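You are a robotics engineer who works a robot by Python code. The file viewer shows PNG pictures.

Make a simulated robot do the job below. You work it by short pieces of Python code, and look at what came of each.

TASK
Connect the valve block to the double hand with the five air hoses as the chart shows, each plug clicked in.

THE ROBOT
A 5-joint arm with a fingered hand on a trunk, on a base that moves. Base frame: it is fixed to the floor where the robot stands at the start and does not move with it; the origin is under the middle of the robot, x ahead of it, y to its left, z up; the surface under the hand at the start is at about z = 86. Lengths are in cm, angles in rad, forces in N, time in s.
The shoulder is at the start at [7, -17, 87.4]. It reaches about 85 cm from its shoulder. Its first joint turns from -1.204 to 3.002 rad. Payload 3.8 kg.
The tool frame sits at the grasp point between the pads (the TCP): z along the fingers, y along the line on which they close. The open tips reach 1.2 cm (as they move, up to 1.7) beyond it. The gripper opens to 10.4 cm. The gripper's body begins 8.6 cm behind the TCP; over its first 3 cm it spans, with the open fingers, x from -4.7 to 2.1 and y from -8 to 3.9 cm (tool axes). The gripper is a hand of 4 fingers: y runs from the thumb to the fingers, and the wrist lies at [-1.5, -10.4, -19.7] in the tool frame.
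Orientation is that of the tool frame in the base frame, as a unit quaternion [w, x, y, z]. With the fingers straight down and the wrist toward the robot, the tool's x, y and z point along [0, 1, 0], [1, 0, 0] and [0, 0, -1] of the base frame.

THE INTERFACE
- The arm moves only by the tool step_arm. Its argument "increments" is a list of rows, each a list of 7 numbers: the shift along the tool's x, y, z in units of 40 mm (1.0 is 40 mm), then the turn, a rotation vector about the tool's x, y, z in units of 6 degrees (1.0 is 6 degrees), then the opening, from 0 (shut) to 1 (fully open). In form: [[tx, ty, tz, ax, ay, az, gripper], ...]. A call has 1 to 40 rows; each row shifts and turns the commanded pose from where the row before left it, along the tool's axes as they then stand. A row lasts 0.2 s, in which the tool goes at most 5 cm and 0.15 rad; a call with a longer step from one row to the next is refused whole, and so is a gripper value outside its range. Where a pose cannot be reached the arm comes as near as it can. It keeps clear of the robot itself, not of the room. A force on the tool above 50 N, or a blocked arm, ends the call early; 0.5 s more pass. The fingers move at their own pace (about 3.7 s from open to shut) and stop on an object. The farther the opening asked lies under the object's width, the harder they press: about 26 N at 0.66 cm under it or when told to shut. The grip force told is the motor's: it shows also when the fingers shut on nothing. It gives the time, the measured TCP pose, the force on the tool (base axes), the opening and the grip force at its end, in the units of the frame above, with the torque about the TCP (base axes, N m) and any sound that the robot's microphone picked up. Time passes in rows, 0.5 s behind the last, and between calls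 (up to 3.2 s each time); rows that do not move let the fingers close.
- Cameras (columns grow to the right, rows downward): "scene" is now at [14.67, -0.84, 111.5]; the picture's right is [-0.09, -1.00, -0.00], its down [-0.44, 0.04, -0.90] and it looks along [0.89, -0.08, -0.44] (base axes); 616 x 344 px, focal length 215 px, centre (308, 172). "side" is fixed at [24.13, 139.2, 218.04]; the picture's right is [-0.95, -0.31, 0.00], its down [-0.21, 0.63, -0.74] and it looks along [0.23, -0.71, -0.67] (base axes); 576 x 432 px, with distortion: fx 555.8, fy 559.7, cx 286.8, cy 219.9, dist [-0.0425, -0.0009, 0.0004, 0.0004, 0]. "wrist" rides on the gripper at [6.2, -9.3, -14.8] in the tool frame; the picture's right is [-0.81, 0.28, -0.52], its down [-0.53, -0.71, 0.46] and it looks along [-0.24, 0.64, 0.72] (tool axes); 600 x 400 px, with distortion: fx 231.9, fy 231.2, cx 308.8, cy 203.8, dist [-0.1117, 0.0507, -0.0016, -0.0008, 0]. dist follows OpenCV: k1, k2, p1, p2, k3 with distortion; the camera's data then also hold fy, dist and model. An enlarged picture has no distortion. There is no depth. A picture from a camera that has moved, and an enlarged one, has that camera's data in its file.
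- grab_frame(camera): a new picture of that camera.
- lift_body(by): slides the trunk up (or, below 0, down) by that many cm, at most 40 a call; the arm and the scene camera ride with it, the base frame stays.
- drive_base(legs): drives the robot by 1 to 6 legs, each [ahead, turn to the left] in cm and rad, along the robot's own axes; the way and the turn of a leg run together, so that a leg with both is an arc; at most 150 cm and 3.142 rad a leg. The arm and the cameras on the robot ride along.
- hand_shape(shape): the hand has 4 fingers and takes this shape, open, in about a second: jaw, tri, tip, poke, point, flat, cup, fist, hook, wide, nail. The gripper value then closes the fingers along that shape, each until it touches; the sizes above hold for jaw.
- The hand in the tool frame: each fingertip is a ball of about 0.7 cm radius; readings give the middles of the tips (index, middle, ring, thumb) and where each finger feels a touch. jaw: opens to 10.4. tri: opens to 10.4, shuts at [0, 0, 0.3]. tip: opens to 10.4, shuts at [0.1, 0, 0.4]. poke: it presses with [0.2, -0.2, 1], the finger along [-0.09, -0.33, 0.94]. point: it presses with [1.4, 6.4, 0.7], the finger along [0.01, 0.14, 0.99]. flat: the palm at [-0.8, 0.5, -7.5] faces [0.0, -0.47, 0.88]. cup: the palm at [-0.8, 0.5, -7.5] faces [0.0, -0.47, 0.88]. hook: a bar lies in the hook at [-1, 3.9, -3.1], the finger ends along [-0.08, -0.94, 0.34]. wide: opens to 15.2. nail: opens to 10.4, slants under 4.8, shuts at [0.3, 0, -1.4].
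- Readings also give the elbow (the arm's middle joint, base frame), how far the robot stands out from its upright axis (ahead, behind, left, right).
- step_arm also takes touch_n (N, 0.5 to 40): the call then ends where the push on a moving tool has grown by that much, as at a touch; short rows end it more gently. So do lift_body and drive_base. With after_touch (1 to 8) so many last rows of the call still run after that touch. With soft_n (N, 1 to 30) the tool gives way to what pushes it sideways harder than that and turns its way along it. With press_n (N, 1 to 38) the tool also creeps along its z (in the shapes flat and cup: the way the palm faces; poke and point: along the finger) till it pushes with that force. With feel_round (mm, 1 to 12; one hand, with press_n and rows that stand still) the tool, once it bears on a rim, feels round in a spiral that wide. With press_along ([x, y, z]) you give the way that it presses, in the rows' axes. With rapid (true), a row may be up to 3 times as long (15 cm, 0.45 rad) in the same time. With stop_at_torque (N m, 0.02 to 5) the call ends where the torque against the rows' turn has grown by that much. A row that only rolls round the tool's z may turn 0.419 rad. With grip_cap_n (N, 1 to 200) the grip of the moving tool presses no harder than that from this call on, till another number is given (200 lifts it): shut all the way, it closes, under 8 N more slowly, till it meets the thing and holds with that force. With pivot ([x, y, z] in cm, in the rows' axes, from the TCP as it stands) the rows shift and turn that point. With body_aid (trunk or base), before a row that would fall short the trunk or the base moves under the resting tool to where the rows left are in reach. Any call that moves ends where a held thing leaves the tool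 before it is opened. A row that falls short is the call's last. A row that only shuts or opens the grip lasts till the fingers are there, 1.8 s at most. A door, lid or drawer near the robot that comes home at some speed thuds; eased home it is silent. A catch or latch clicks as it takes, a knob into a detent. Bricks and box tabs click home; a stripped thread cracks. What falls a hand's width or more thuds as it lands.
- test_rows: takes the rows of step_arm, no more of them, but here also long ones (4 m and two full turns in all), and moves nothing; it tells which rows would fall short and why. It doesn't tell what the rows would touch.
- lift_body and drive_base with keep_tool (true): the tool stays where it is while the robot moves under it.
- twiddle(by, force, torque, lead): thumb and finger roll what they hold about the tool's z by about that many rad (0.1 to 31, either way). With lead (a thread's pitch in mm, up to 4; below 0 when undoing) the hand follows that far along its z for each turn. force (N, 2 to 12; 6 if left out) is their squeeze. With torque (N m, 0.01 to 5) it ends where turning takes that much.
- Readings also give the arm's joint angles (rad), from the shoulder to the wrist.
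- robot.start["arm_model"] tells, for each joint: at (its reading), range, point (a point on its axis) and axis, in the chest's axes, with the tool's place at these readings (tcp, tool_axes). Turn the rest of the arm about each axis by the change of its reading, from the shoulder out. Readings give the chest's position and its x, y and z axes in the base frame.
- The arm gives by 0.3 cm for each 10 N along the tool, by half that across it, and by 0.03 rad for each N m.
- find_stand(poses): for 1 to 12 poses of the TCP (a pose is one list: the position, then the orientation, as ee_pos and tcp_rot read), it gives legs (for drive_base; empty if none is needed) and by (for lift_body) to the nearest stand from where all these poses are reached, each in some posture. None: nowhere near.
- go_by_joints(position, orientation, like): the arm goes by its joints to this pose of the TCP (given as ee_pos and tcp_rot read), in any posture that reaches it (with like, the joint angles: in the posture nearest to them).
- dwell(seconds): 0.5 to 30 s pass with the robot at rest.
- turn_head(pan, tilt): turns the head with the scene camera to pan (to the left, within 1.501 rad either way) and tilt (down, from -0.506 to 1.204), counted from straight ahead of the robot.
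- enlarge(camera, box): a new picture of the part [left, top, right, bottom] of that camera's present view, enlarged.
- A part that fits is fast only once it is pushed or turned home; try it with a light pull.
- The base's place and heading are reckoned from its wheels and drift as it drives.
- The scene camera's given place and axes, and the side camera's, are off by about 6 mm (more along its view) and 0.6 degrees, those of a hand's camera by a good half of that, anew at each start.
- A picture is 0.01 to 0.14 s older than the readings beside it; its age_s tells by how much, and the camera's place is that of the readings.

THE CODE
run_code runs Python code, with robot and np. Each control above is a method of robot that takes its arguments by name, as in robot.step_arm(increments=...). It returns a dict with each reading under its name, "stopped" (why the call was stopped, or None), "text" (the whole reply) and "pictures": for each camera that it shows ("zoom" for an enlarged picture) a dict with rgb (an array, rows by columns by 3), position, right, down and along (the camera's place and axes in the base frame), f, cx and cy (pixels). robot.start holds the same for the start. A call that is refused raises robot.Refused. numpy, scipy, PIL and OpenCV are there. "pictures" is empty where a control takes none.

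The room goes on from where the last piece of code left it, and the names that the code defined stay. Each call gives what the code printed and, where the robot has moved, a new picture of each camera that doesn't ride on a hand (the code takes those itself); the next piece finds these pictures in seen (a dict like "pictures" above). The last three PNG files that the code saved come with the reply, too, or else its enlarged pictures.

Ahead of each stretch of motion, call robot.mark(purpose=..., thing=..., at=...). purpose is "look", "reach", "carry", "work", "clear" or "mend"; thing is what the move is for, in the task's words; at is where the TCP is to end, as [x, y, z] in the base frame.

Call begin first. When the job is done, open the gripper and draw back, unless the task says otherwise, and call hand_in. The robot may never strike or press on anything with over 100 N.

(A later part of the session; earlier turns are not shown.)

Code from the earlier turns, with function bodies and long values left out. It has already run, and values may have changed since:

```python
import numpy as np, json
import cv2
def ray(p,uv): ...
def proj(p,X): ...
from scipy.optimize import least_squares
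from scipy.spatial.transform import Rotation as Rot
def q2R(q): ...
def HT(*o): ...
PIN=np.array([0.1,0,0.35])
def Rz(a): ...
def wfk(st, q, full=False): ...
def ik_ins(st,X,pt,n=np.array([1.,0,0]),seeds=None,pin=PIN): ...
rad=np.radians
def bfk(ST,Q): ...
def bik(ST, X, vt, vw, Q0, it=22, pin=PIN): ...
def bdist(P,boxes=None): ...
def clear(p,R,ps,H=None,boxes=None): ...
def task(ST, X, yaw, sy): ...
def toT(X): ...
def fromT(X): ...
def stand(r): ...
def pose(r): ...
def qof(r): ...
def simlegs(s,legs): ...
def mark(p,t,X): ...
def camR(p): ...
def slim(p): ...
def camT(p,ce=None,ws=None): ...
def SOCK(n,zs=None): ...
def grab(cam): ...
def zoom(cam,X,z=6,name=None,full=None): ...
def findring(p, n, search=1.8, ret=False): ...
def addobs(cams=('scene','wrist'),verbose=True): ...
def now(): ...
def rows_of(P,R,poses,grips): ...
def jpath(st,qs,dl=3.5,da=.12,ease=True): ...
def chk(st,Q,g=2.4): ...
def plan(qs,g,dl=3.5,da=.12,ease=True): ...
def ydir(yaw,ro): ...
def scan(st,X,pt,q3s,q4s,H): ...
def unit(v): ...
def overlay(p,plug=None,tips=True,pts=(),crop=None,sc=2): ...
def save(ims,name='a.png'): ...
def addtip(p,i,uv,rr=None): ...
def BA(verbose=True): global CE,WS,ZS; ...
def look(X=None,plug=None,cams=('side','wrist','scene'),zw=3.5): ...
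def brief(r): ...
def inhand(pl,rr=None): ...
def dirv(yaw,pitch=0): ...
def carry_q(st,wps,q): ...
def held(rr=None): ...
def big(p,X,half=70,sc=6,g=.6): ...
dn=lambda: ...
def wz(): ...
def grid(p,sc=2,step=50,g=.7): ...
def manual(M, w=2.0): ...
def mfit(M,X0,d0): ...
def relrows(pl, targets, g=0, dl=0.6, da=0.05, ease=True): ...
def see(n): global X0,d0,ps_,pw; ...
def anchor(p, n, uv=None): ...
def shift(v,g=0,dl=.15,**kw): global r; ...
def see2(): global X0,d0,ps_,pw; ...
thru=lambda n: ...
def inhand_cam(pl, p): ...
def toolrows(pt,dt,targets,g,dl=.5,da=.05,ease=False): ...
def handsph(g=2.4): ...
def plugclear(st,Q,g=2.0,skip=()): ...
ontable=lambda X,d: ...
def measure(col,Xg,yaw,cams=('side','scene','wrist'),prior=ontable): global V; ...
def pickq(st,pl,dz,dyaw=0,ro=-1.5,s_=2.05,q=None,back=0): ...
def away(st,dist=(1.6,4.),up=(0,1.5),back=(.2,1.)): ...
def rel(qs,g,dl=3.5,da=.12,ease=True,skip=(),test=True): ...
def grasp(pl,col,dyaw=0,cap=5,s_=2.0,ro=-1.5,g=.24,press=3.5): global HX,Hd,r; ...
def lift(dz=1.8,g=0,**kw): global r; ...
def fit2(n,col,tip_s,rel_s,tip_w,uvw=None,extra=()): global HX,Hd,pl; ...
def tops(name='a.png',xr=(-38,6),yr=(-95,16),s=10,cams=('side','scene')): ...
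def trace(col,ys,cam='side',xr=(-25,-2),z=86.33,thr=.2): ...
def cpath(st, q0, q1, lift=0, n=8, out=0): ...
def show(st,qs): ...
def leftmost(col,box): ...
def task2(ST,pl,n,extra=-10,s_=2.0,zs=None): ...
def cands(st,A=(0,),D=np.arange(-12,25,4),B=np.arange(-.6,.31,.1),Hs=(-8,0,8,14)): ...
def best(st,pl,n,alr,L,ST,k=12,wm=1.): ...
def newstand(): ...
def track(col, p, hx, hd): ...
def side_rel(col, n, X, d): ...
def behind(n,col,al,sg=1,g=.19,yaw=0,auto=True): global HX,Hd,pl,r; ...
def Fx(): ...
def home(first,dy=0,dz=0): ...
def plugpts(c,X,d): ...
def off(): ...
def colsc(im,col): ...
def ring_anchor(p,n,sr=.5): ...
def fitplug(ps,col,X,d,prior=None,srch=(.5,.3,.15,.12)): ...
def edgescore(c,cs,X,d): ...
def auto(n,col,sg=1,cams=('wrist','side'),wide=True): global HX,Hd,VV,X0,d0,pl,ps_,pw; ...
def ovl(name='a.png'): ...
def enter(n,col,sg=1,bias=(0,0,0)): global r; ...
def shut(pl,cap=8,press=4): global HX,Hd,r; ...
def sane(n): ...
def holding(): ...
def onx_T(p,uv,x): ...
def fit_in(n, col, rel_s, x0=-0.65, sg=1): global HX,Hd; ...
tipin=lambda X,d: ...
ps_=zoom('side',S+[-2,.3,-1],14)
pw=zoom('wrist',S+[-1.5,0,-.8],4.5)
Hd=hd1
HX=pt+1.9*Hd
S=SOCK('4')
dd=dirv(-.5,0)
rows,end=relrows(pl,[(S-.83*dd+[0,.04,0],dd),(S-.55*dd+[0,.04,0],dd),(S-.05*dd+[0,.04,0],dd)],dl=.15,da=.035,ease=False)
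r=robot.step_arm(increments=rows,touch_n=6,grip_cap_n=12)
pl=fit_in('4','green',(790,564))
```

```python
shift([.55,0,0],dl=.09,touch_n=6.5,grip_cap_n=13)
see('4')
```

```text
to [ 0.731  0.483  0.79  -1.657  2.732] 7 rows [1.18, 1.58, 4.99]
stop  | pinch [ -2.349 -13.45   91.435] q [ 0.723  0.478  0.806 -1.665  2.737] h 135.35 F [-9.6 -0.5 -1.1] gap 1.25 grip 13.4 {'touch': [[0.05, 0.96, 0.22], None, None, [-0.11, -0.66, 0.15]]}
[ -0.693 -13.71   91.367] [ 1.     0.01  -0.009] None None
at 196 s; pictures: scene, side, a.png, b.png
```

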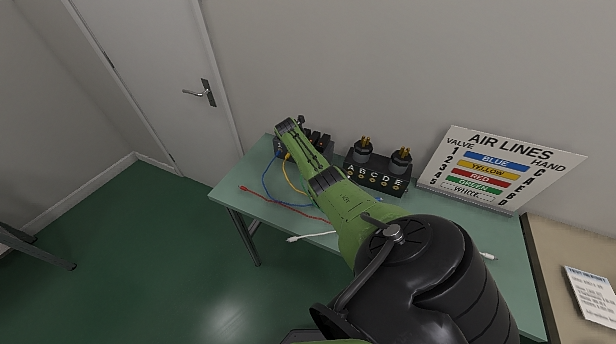

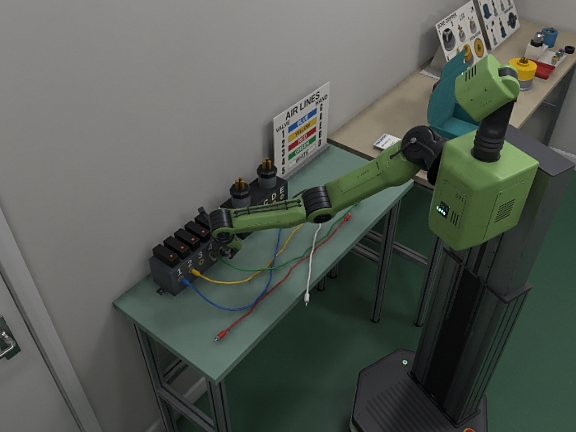

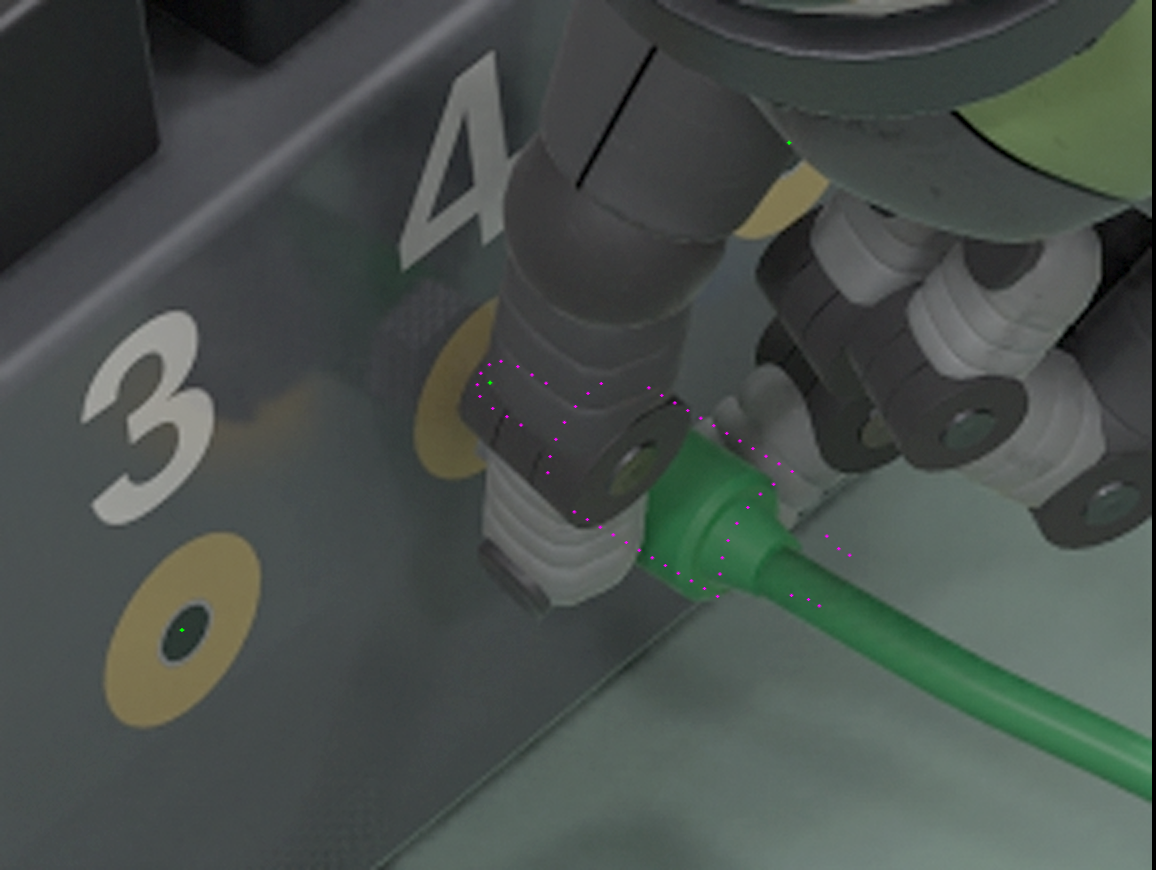

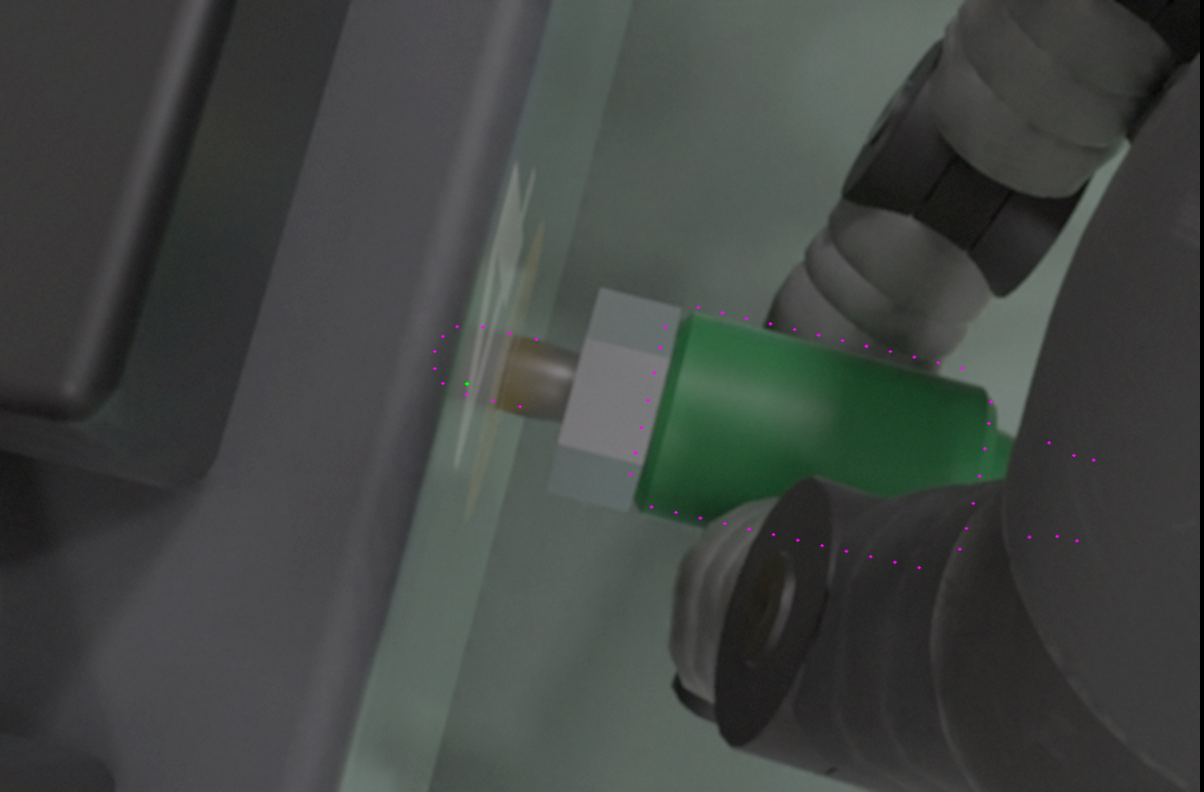

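```python
pl=fit_in('4','green',(777,568));print(pl,held())
c=camT(pw)
for uv in [(503,370),(572,386),(660,405)]:
    o,d=ray(c,np.array(uv)/2);X,dd=held()
    A=np.c_[dd,-d];t=np.linalg.lstsq(A,o-X,rcond=None)[0];print(uv,t)
```

```text
plug [ -0.797 -13.983  89.538] yaw -1.4 pitch -0.4 inliers [20] of [21]
hex at -0.63 yaw -1.3 pitch 0.5 [-0. -0.  0.]
(array([ -0.627, -13.486,  91.592]), array([ 1.   , -0.022,  0.008])) (array([ -0.797, -13.983,  89.538]), array([ 1.   , -0.024, -0.008]))
(503, 370) [ 0.693 20.111]
(572, 386) [ 0.124 20.08 ]
(660, 405) [-0.6   20.065]
at 196 s; pictures: none, as the robot has not moved
```

```python
def behind(n,col,al,sg=1,g=.19,yaw=0,bias=(0,0,0),x0=-.5,d0=None):
    global r,HX,Hd,pl
    mark('work',col+' air hose plug into '+('valve ' if n in '12345' else 'hand socket ')+n,SOCK(n)+[-3.6,0,0])
    r=robot.step_arm(increments=[[0]*6+[g]]);brief(r)
    S=SOCK(n);d=dirv(1*sg,3.5) if d0 is None else d0;X=S+x0*d+np.array(bias)
    pl=(X,d)
    a=rad(al);dt=np.array([sg*np.cos(a),0,np.sin(a)]);wt=np.array([-sg*np.sin(a),0,np.cos(a)]);pt=np.array([.08,-.1,.4])-.1*wt
    rows,end=toolrows(pt,dt,[(X-3.85*d,dirv(yaw))],g,dl=.7,da=.07)
    t=robot.test_rows(increments=rows)['text'].split('\n')[0];print(t)
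    r=robot.step_arm(increments=rows,touch_n=5);brief(r);assert not r['stopped']
    P,R=pose(r);HX=R.T@(X-P);Hd=R.T@d
behind('4','green',19,bias=(-.22,-.17,-.12),x0=-.53)
see('4')
```

```text
stop  | pinch [ -2.413 -13.239  91.095] q [ 0.716  0.476  0.82  -1.67   2.742] h 135.34 F [-0.8  0.4 -0.9] gap 2.1 grip 0.1 {'mean force': [-0.68, 0.4, 0.12]}
to [ 0.602  0.471  1.026 -1.75   2.657] 4 rows [2.15, 2.58, 5.81]
every row is in reach
stop  | pinch [ -3.913 -14.045  91.464] q [ 0.614  0.48   1.005 -1.74   2.649] h 135.34 F [-0.1  1.  -0.2] gap 1.97 grip 0.0 {}
[ -0.749 -13.679  91.445] [0.998 0.017 0.061] (array([244.995, 191.638]), array([ 0.002, -0.007]), np.float64(1.1064575383577229), 45) None
at 200 s; pictures: scene, side, a.png, b.png
```

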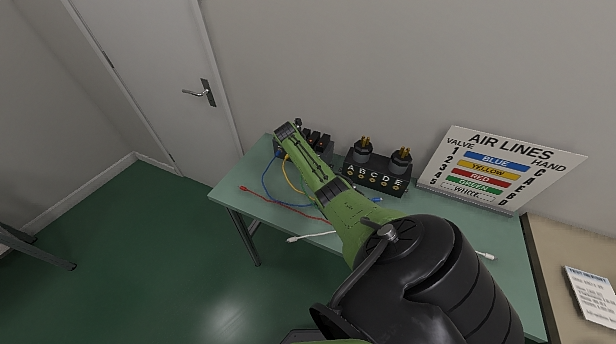

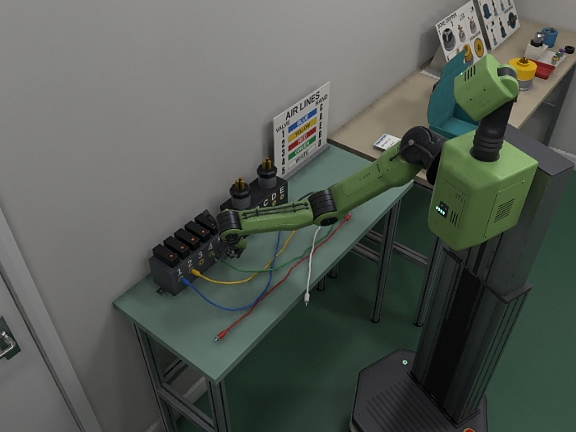

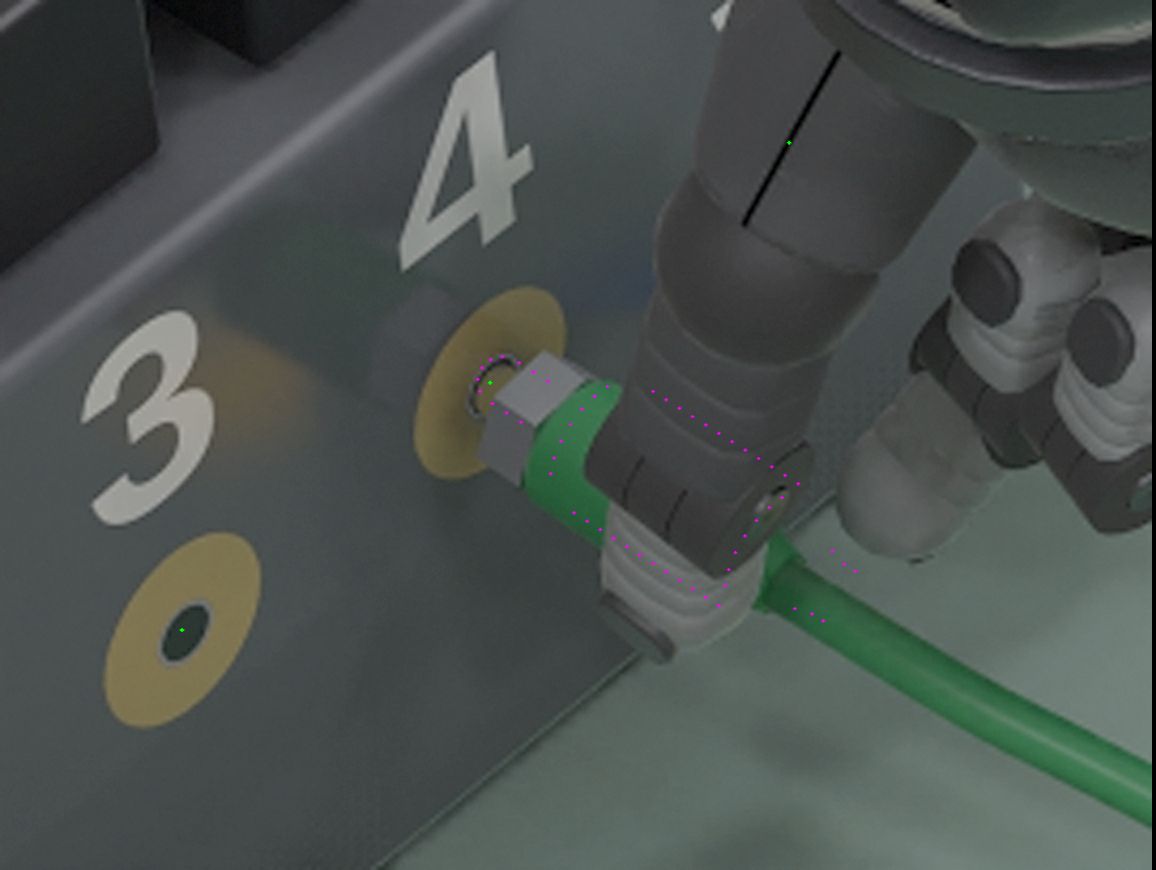

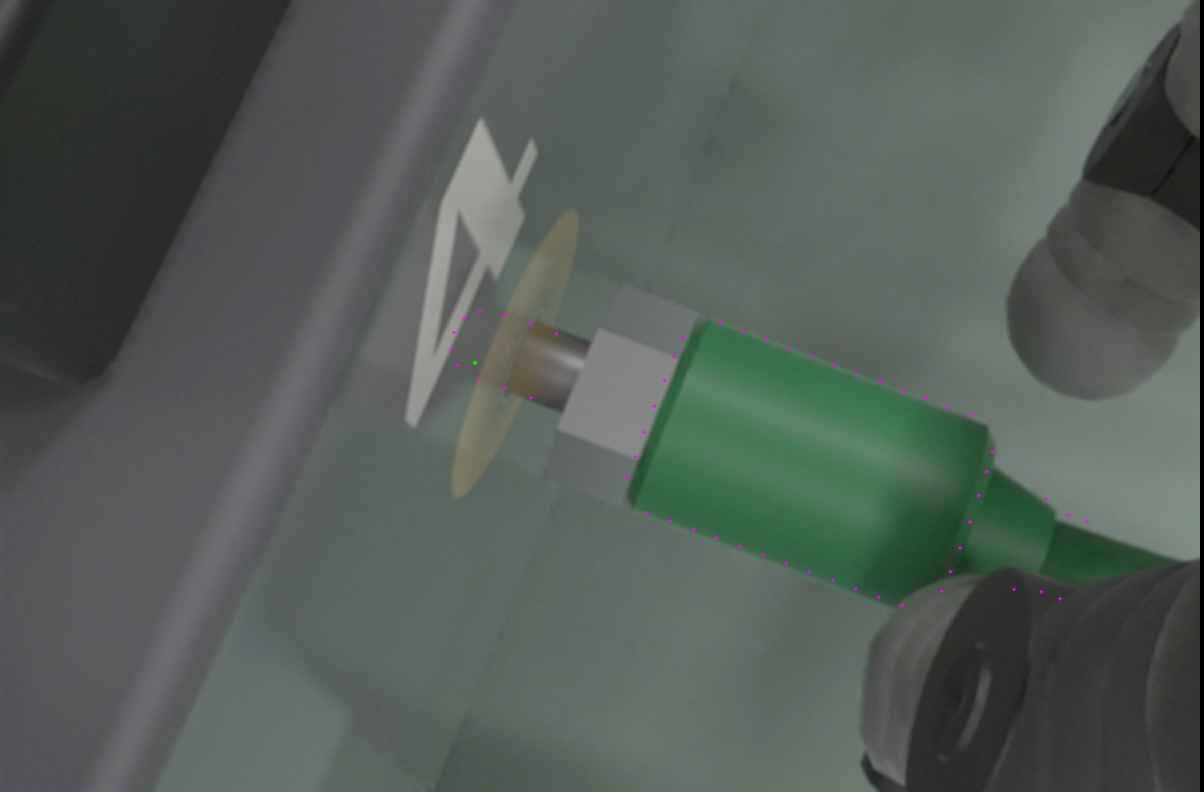

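```python
def pinch_behind(al,sg=1,g=.19,yaw=0,s=3.85):
    global r,HX,Hd
    a=rad(al);dt=np.array([sg*np.cos(a),0,np.sin(a)]);wt=np.array([-sg*np.sin(a),0,np.cos(a)]);pt=np.array([.08,-.1,.4])-.1*wt
    X,d=pl;rows,end=toolrows(pt,dt,[(X-s*d,dirv(yaw))],g,dl=.7,da=.07)
    r=robot.step_arm(increments=rows+[[0]*6+[0]]*2,grip_cap_n=12);brief(r);print(r['fingertips'])
    P,R=pose(r);HX=R.T@(X-P);Hd=R.T@d
pl=held();print(PIN)
pinch_behind(19)
see('4')
```

```text
[0.1  0.   0.35]
to [ 0.603  0.47   1.021 -1.745  2.658] 2 rows [3.49, 3.8, 6.8]
stop  | pinch [ -4.589 -13.785  91.133] q [ 0.6    0.469  1.021 -1.742  2.662] h 135.34 F [-0.9  0.4 -0.2] gap 0.0 grip 5.2 {'mean force': [-1.09, 0.02, 1.01], 'touch': [[0.41, 0.23, 0.57], None, None, [0.43, -0.45, 0.55]]}
[[0.12, 0.61, 0.47], [-0.93, -0.42, -5.4], [-2.5, -0.71, -6.1], [0.11, -1.09, 0.37]]
[ -0.749 -13.679  91.445] [0.998 0.017 0.061] (array([245.144, 191.655]), array([-0.002, -0.01 ]), np.float64(1.1079445003672257), 46) (array([250.709, 175.019]), array([-0.235, -0.749]), np.float64(1.167096835035979), 40)
at 203 s; pictures: scene, side, a.png, b.png
```

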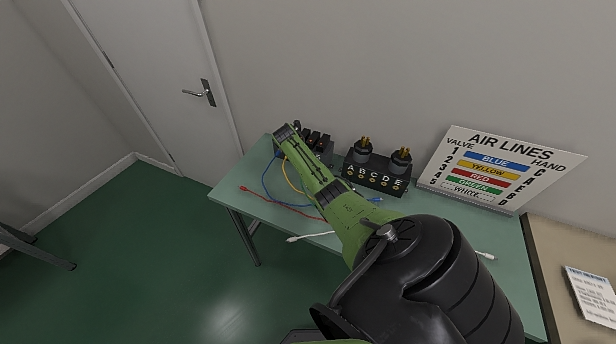

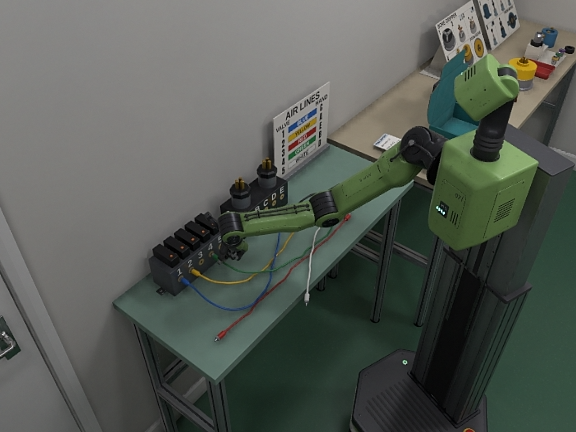

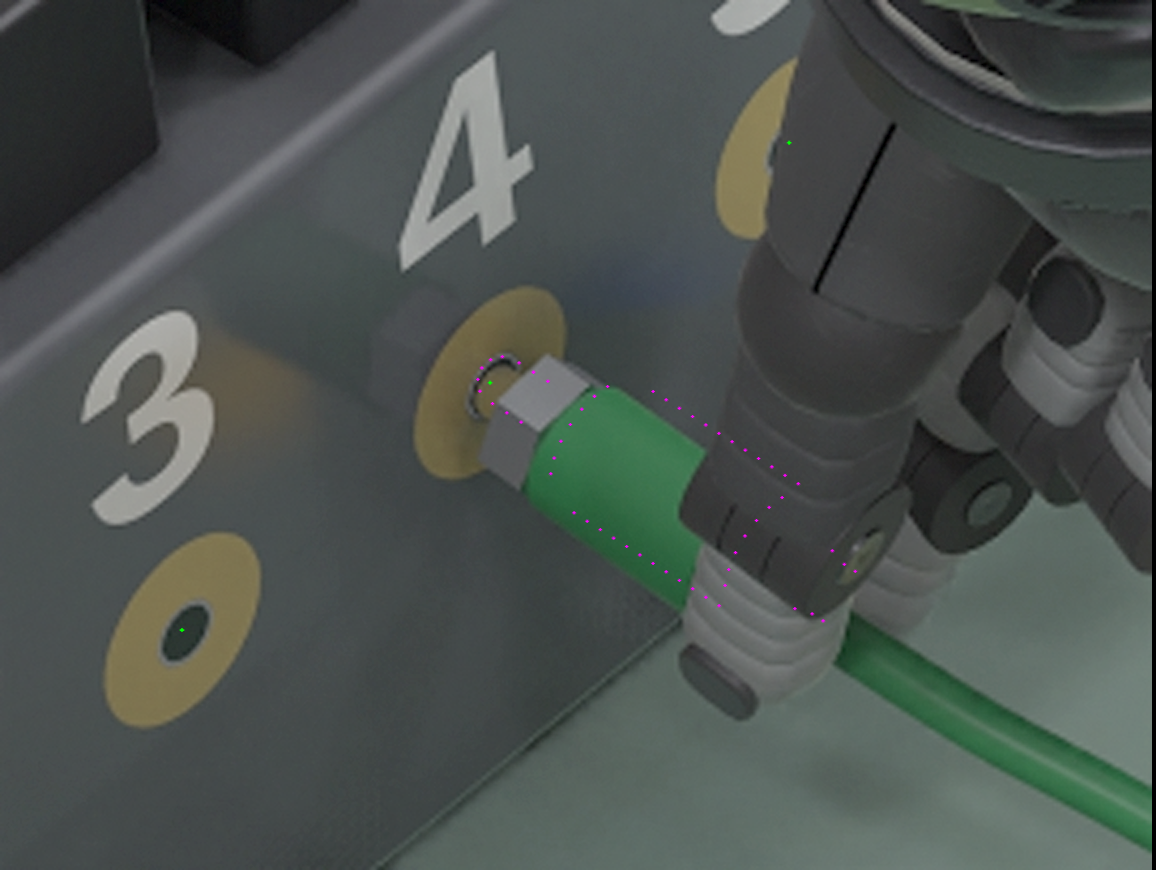

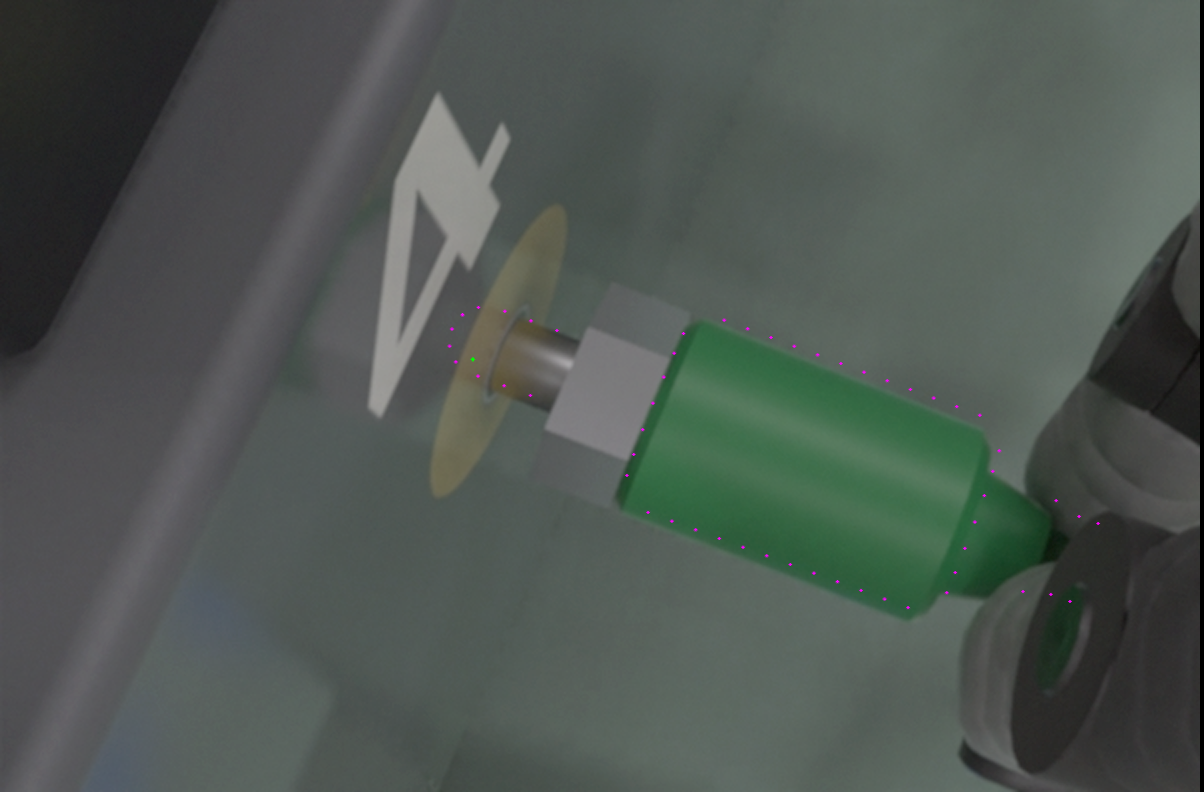

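```python
def fit_sock(n,col,sg=1):
    S=SOCK(n);ring_anchor(pw,n);ring_anchor(ps_,n)
    X0_,d0_=S+[-.5,0,0],dirv(0,3.5)
    p=fitplug([pw,ps_],col,X0_,d0_,prior=lambda X,d:np.r_[.5*thru(n)(X,d),(d-d0_)/.1],srch=(.3,.2,.12))
    save([overlay(ps_,p,tips=False),overlay(pw,p,tips=False)])
    print('rear off axis',(p[0]-3.85*p[1]-S));return p
pl=fit_sock('4','green')
```

```text
anchor wrist [0.156 0.13  0.016]
anchor side [-0.003 -0.006  0.002]
plug [ -0.549 -13.505  91.467] yaw 0.6 pitch 7.2 inliers [32, 25] of [32, 25]
rear off axis [-4.368 -0.042 -0.614]
at 203 s; pictures: none, as the robot has not moved
```

```python
shift([.3,.04,.58],dl=.2,grip_cap_n=24)
see2();pl=fit_sock('4','green');e=pl[0]-3.85*pl[1]-SOCK('4')
if np.linalg.norm(e[1:])<.25:
    home(1.6+Fx()*.06,-e[1],-e[2])
```

```text
to [ 0.611  0.474  1.02  -1.752  2.655] 4 rows [3.61, 3.92, 6.95]
stop  | pinch [ -4.583 -13.772  91.534] q [ 0.611  0.471  1.021 -1.751  2.656] h 135.34 F [-4.5 -0.3 -0.4] gap 0.0 grip 7.0 {'touch': [[0.28, 0.23, 0.81], None, None, [0.36, -0.45, 0.56]]}
[ -0.743 -13.665  91.844] [0.998 0.018 0.061]
anchor wrist [0.26  0.185 0.026]
anchor side [-0.    -0.006  0.004]
plug [ -0.558 -13.473  91.54 ] yaw -1.6 pitch 2.5 inliers [32, 23] of [32, 23]
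rear off axis [-4.403  0.131 -0.223]
at 204 s; pictures: scene, side
```

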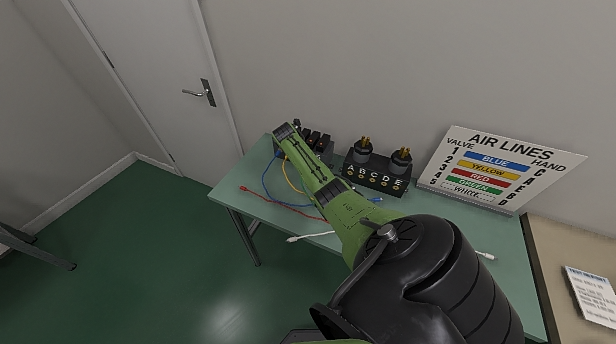

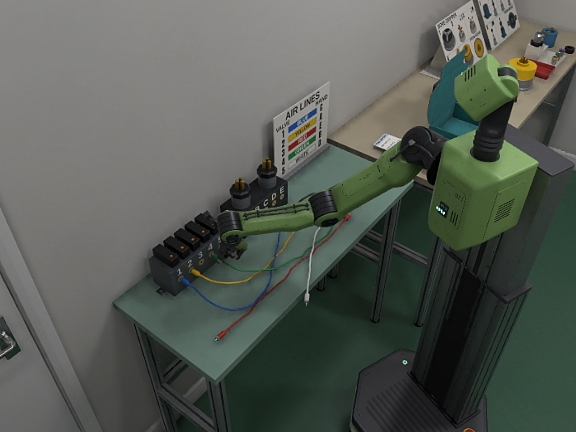

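```python
def home2(first,dy=0,dz=0):
    global r
    X,d=held();rows,end=relrows((X,d),[(X+[.2,dy,dz],d),(X+[first,dy,dz],d)],g=0,dl=.14,ease=False)
    r=robot.step_arm(increments=rows,touch_n=float(np.clip(26+Fx(),5,26)),grip_cap_n=24);brief(r)
    if 'heard' not in r and Fx()>-22 and not r['stopped']:
        shift([.45,0,0],dl=.12,touch_n=float(np.clip(28+Fx(),5,26)))
    if 'heard' in r:
        shift([Fx()*.06-.42,0,0],dl=.35,hold=1)
    see2()
home2(1.4,-.12,.22)
```

```text
to [ 0.646  0.486  0.956 -1.717  2.634] 12 rows [2.39, 2.69, 5.76]
stop  | pinch [ -3.303 -13.912  91.974] q [ 0.646  0.487  0.962 -1.724  2.634] h 135.26 F [-5.7 -3.5  4.1] gap 0.0 grip 7.5 {}
to [ 0.658  0.491  0.937 -1.709  2.627] 4 rows [2.14, 2.45, 5.54]
stop  | pinch [ -2.87  -13.876  92.054] q [ 0.658  0.492  0.939 -1.71   2.627] h 135.25 F [-2.9 -1.9  3.1] gap 0.0 grip 5.0 {}
[  0.97  -13.771  92.365] [0.998 0.017 0.061]
at 209 s; pictures: scene, side, a.png
```

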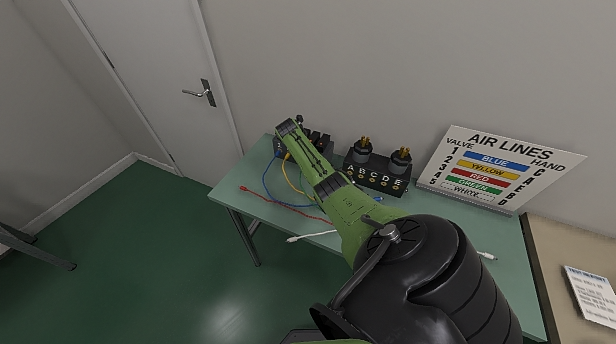

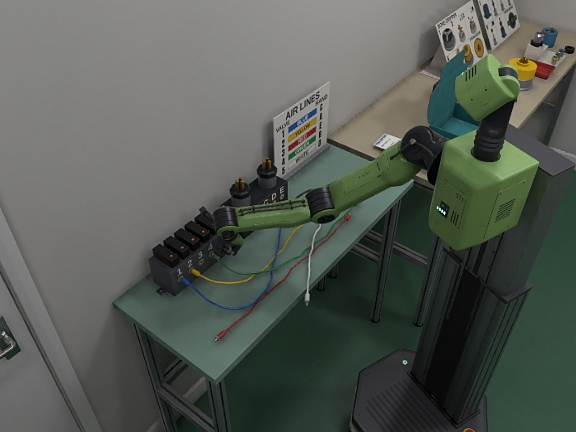

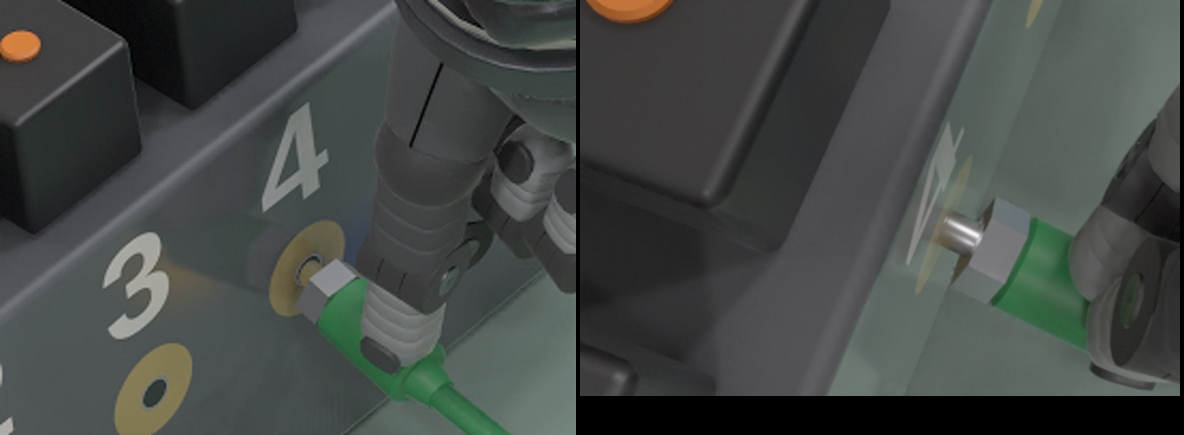

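```python
mark('mend','green air hose plug into valve 4',SOCK('4')+[-3.6,0,0])
r=robot.step_arm(increments=[[0]*6+[.2]]);brief(r)
P,R=pose(r);HX=R.T@(SOCK('4')+[-.8,-.1,-.2]-P);Hd=R.T@dirv(0,8)
see('4')
```

```text
stop  | pinch [ -2.64  -13.837  91.994] q [ 0.656  0.492  0.941 -1.71   2.627] h 135.41 F [-0.   0.1  0.4] gap 2.03 grip 0.0 {'mean force': [-1.08, -0.2, 1.38]}
[ -0.8   -13.6    91.397] [ 0.99  -0.     0.139] None None
at 210 s; pictures: scene, side, a.png, b.png
```

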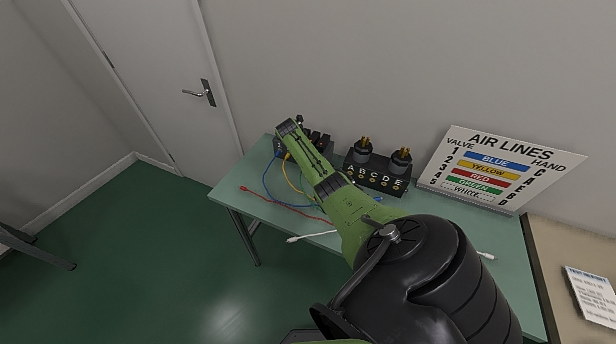

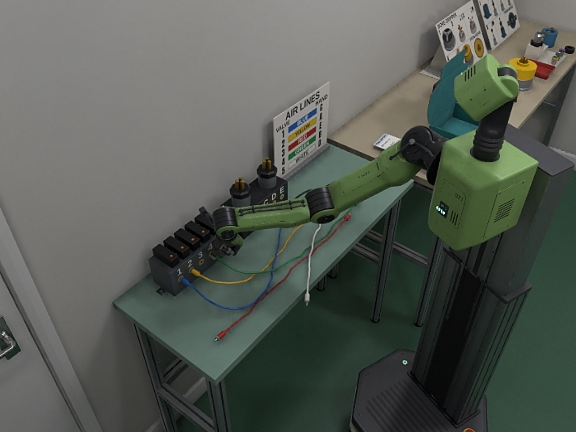

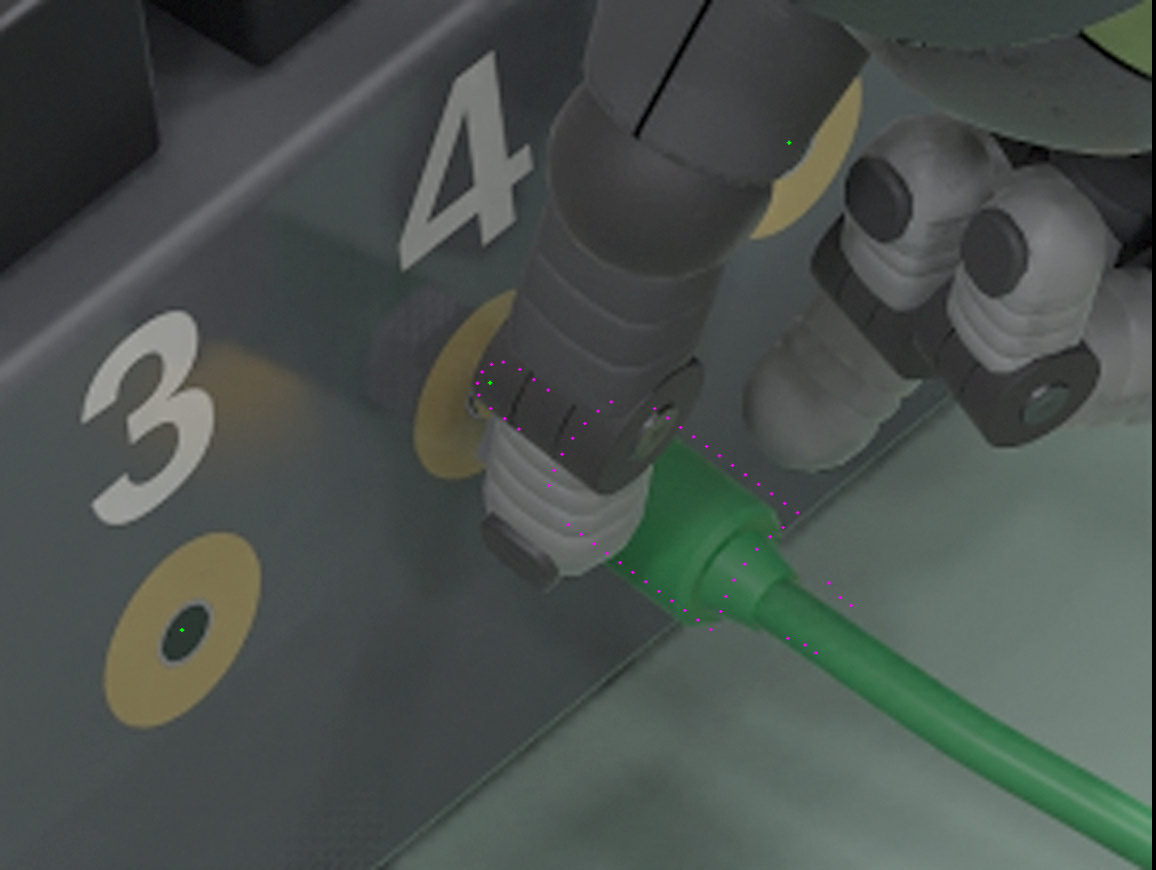

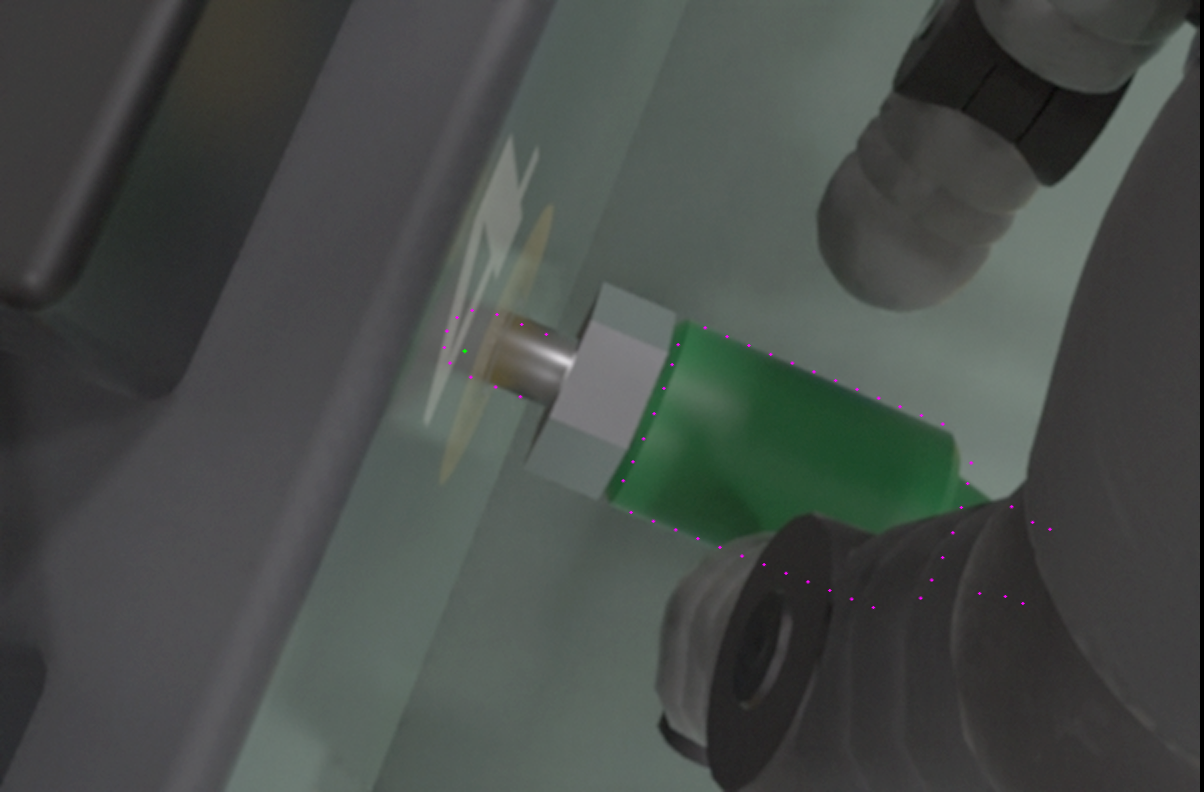

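```python
g_=robot.grab_frame(camera='wrist');print(g_.keys());print(g_['text'])
```

```text
dict_keys(['stopped', 'text', 'taken', 'pictures'])
taken
at 210 s; pictures: none, as the robot has not moved
```

```python
s0=robot.start;p0=s0['pictures'].get('wrist')
print(p0 is not None, 'wrist' in r['pictures'])
def camtool(rr):
    p=rr['pictures']['wrist'];R=q2R(rr['tcp_rot']);return R.T@(p['position']-np.array(rr['ee_pos'])),R.T@camR(p)
CT=[camtool(x) for x in (s0,r) if 'wrist' in x['pictures']]
for c_ in CT:print(c_)
CTp=np.mean([c_[0] for c_ in CT],0);CTR=Rot.from_matrix(np.array([c_[1] for c_ in CT])).mean().as_matrix()
def fresh():
    # the settled pose of the hand, from the wrist camera's data
    global r
    p=grab('wrist');R=camR(p)@CTR.T;P=p['position']-R@CTp;P0,R0=pose(r);r=dict(r)
    r['ee_pos']=P;x=Rot.from_matrix(R).as_quat();r['tcp_rot']=np.r_[x[3],x[:3]];P1,R1=pose(r)
    st=stand(r);q=qof(r);Pf,Rf=wfk(st,q)
    so=least_squares(lambda v:(lambda p_,R_:np.r_[p_-(Pf+P1-P0),20*Rot.from_matrix(R_@(R1@R0.T@Rf).T).as_rotvec()])(*wfk(st,v)),q)
    ja=list(r['joint angles'])
    for i,v in zip((0,1,3,5,6),so.x):ja[i]=v
    r['joint angles']=ja;print('settled by',P1+R1@PIN-P0-R0@PIN)
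fresh();brief(r)
see2();pl=fit_sock('4','green')
```

```text
True False
(array([  6.26,  -9.24, -14.77]), array([[-0.81 , -0.533, -0.244],
       [ 0.275, -0.713,  0.646],
       [-0.518,  0.456,  0.724]]))
settled by [-0.02   0.083 -0.138]
stop  | pinch [ -2.66  -13.754  91.856] q [ 0.656  0.49   0.937 -1.704  2.627] h 135.41 F [-0.   0.1  0.4] gap 2.03 grip 0.0 {'mean force': [-1.08, -0.2, 1.38]}
[ -0.82  -13.515  91.26 ] [0.99  0.001 0.14 ]
anchor wrist [ 0.216  0.168 -0.002]
anchor side [-0.008 -0.016  0.004]
plug [ -0.547 -13.444  91.541] yaw -2.0 pitch 5.7 inliers [24, 17] of [24, 19]
rear off axis [-4.376  0.191 -0.439]
at 210 s; pictures: none, as the robot has not moved
```

```python
see('4');e=ring_anchor(pw,'4');P,R=pose(r)
def circ(p,Xs,rr=.7):
    im=cv2.resize(p['rgb'],None,fx=2,fy=2,interpolation=cv2.INTER_CUBIC).copy();c=camT(p)
    for X in Xs:
        u=proj(c,X)[0]*2;k=2*rr*c['f']/((X-c['position'])@c['along'])
        for a in np.linspace(0,6.28,30):cv2.circle(im,(int(u[0]+k*np.cos(a)),int(u[1]+k*np.sin(a))),1,(255,0,255),-1)
        print(p['cam'],u,k)
    return im
T_=[P+e+R@np.array(r['fingertips'][i]) for i in(0,3)]
save([circ(ps_,T_)]);save([circ(pw,T_)],'b.png')
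```

```text
[ -0.82  -13.515  91.26 ] [0.99  0.001 0.14 ] None None
anchor wrist [ 0.215  0.169 -0.002]
side [789.013 430.804] 67.70978635076219
side [540.973 518.758] 68.87191527461208
wrist [897.483 236.713] 88.47266355427253
wrist [748.134 660.743] 101.58302634276066
at 210 s; pictures: a.png, b.png
```

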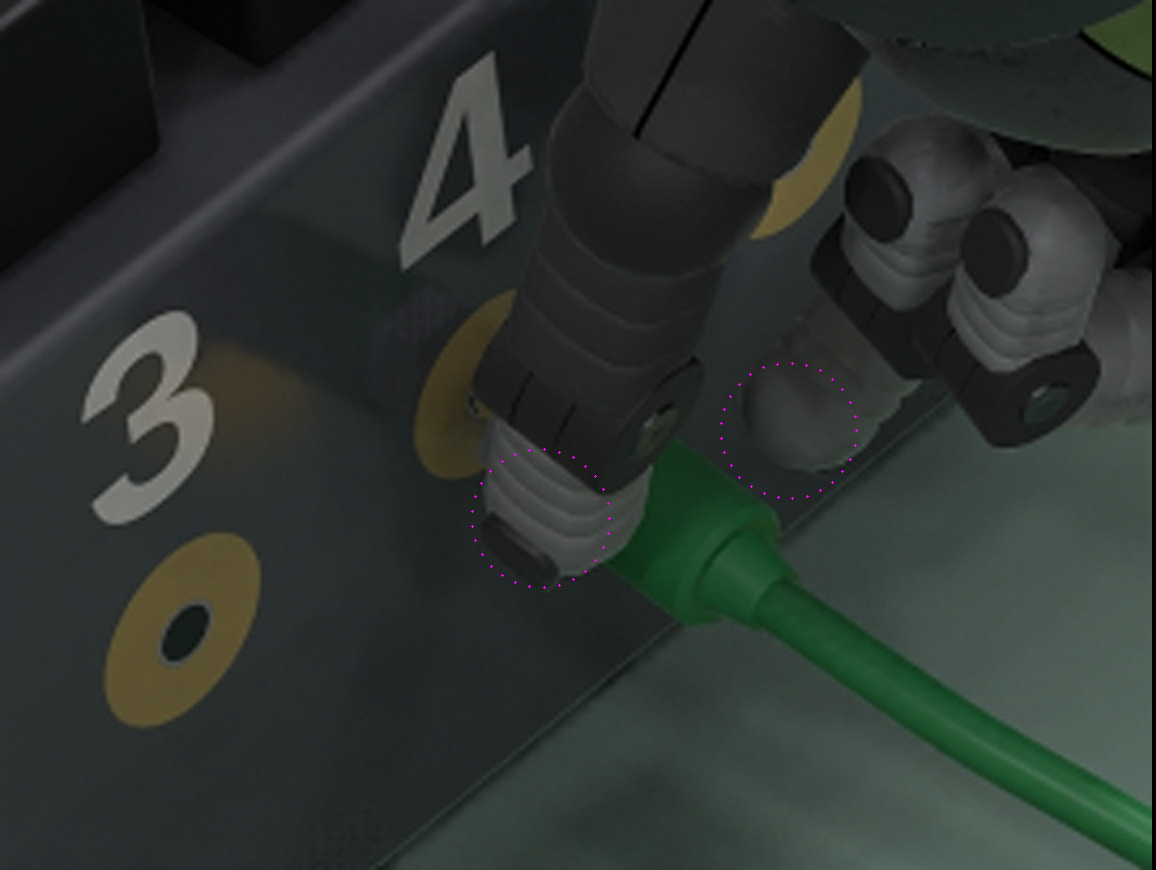

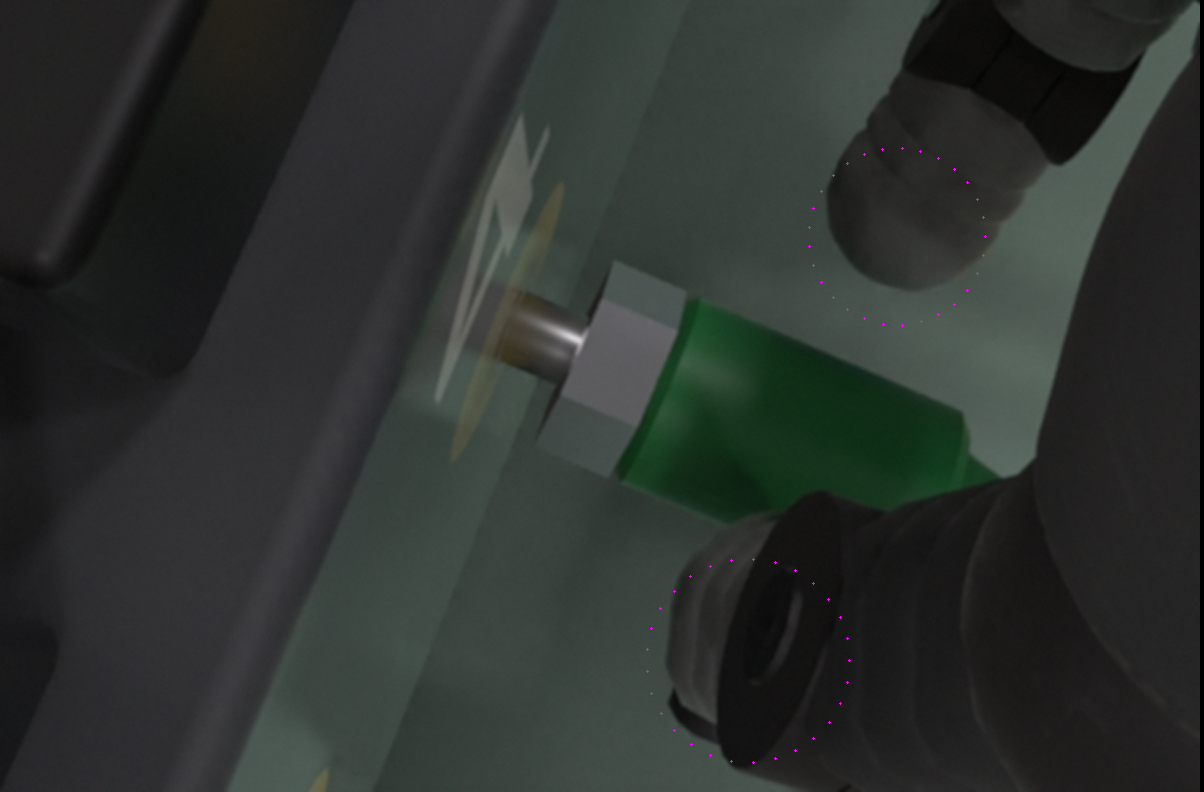

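```python
OFFS=np.array([.18,0,.1])
def pinch_behind(al,sg=1,g=.2,yaw=0,s=3.72,de=-.1):
    global r,HX,Hd
    a=rad(al);dt=np.array([sg*np.cos(a),0,np.sin(a)]);wt=np.array([-sg*np.sin(a),0,np.cos(a)]);pt=np.array([.11,-.15,.42])+de*wt
    X,d=pl;X=X-OFFS;rows,end=toolrows(pt,dt,[(X-s*d,dirv(yaw))],g,dl=.6,da=.07)
    r=robot.step_arm(increments=rows+[[0]*6+[g]]+[[0]*6+[0]]*2,grip_cap_n=14);fresh();brief(r);print(r['fingertips'])
    P,R=pose(r);HX=R.T@(X-P);Hd=R.T@d
def tipsvs(pl):
    P,R=pose(r);ft=np.array(r['fingertips']);M=P+OFFS+R@((ft[0]+ft[3])/2);X,d=pl;s=(X-M)@d;o=X-s*d-M;w=unit(np.cross(d,R[:,1]));w*=np.sign(w@R[:,2])
    print('tips at s=%.2f, delta %.2f, lateral %.2f'%(s,o@w,o@R[:,1]),'mid',M);return M
pinch_behind(19)
see2();pl=fit_sock('4','green');M=tipsvs(pl)
```

```text
to [ 0.613  0.467  0.999 -1.725  2.659] 4 rows [2.45, 2.75, 5.81]
settled by [-0.059  0.033  0.012]
stop  | pinch [ -4.429 -13.503  90.816] q [ 0.618  0.467  0.986 -1.718  2.659] h 135.41 F [-0.6 -0.1  0.6] gap 0.0 grip 7.0 {'mean force': [-0.1, -0.04, 0.34], 'touch': [[0.31, 0.25, 0.35], None, None, [0.19, -0.41, 0.28]]}
[[0.04, 0.78, 0.52], [-0.92, -0.38, -5.42], [-2.55, -0.72, -6.22], [-0.03, -0.88, 0.46]]
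[ -0.727 -13.444  91.441] [ 0.994 -0.035  0.1  ]
anchor wrist [0.258 0.242 0.014]
anchor side [-0.004 -0.011  0.004]
plug [ -0.582 -13.491  91.494] yaw -0.3 pitch 6.5 inliers [32, 21] of [32, 22]
rear off axis [-4.408  0.032 -0.536]
tips at s=3.77, delta -0.29, lateral -0.04 mid [ -4.294 -13.394  90.784]
at 213 s; pictures: scene, side
```

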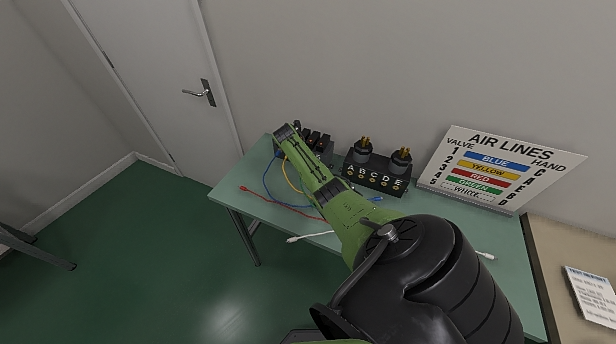

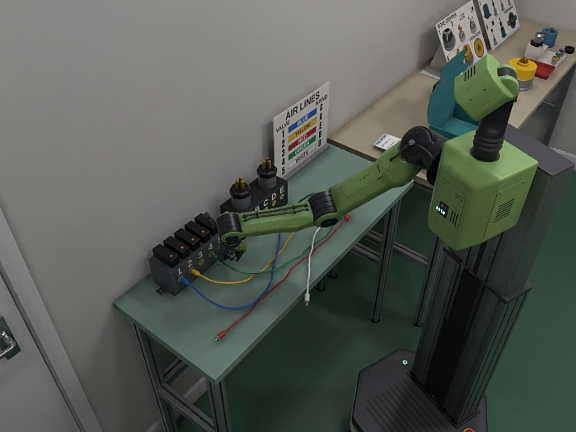

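```python
mark('work','green air hose plug into valve 4',SOCK('4')+[-3.6,0,0])
shift([.15,-.06,.6],dl=.2,grip_cap_n=24);fresh()
see2();pl=fit_sock('4','green');M=tipsvs(pl);print(r['fingertips'])
```

```text
to [ 0.622  0.472  0.996 -1.735  2.653] 4 rows [3.53, 3.84, 6.83]
stop  | pinch [ -4.365 -13.641  91.383] q [ 0.618  0.471  1.004 -1.742  2.655] h 135.41 F [-4.3  0.8 -1.9] gap 0.0 grip 24.0 {'touch': [[0.28, 0.32, 0.29], None, None, [0.17, -0.35, 0.36]]}
settled by [-0.026  0.081  0.09 ]
[ -0.689 -13.499  92.101] [ 0.994 -0.035  0.1  ]
anchor wrist [ 0.168  0.257 -0.005]
anchor side [ 0.001 -0.008  0.006]
plug [ -0.602 -13.503  91.619] yaw 0.6 pitch -1.9 inliers [32, 22] of [32, 23]
rear off axis [-4.449 -0.046  0.151]
tips at s=3.65, delta -0.19, lateral -0.10 mid [ -4.259 -13.561  91.526]
[[0.04, 0.78, 0.52], [-0.85, -0.31, -5.95], [-2.56, -0.4, -6.61], [0.04, -0.74, 0.23]]
at 214 s; pictures: scene, side
```

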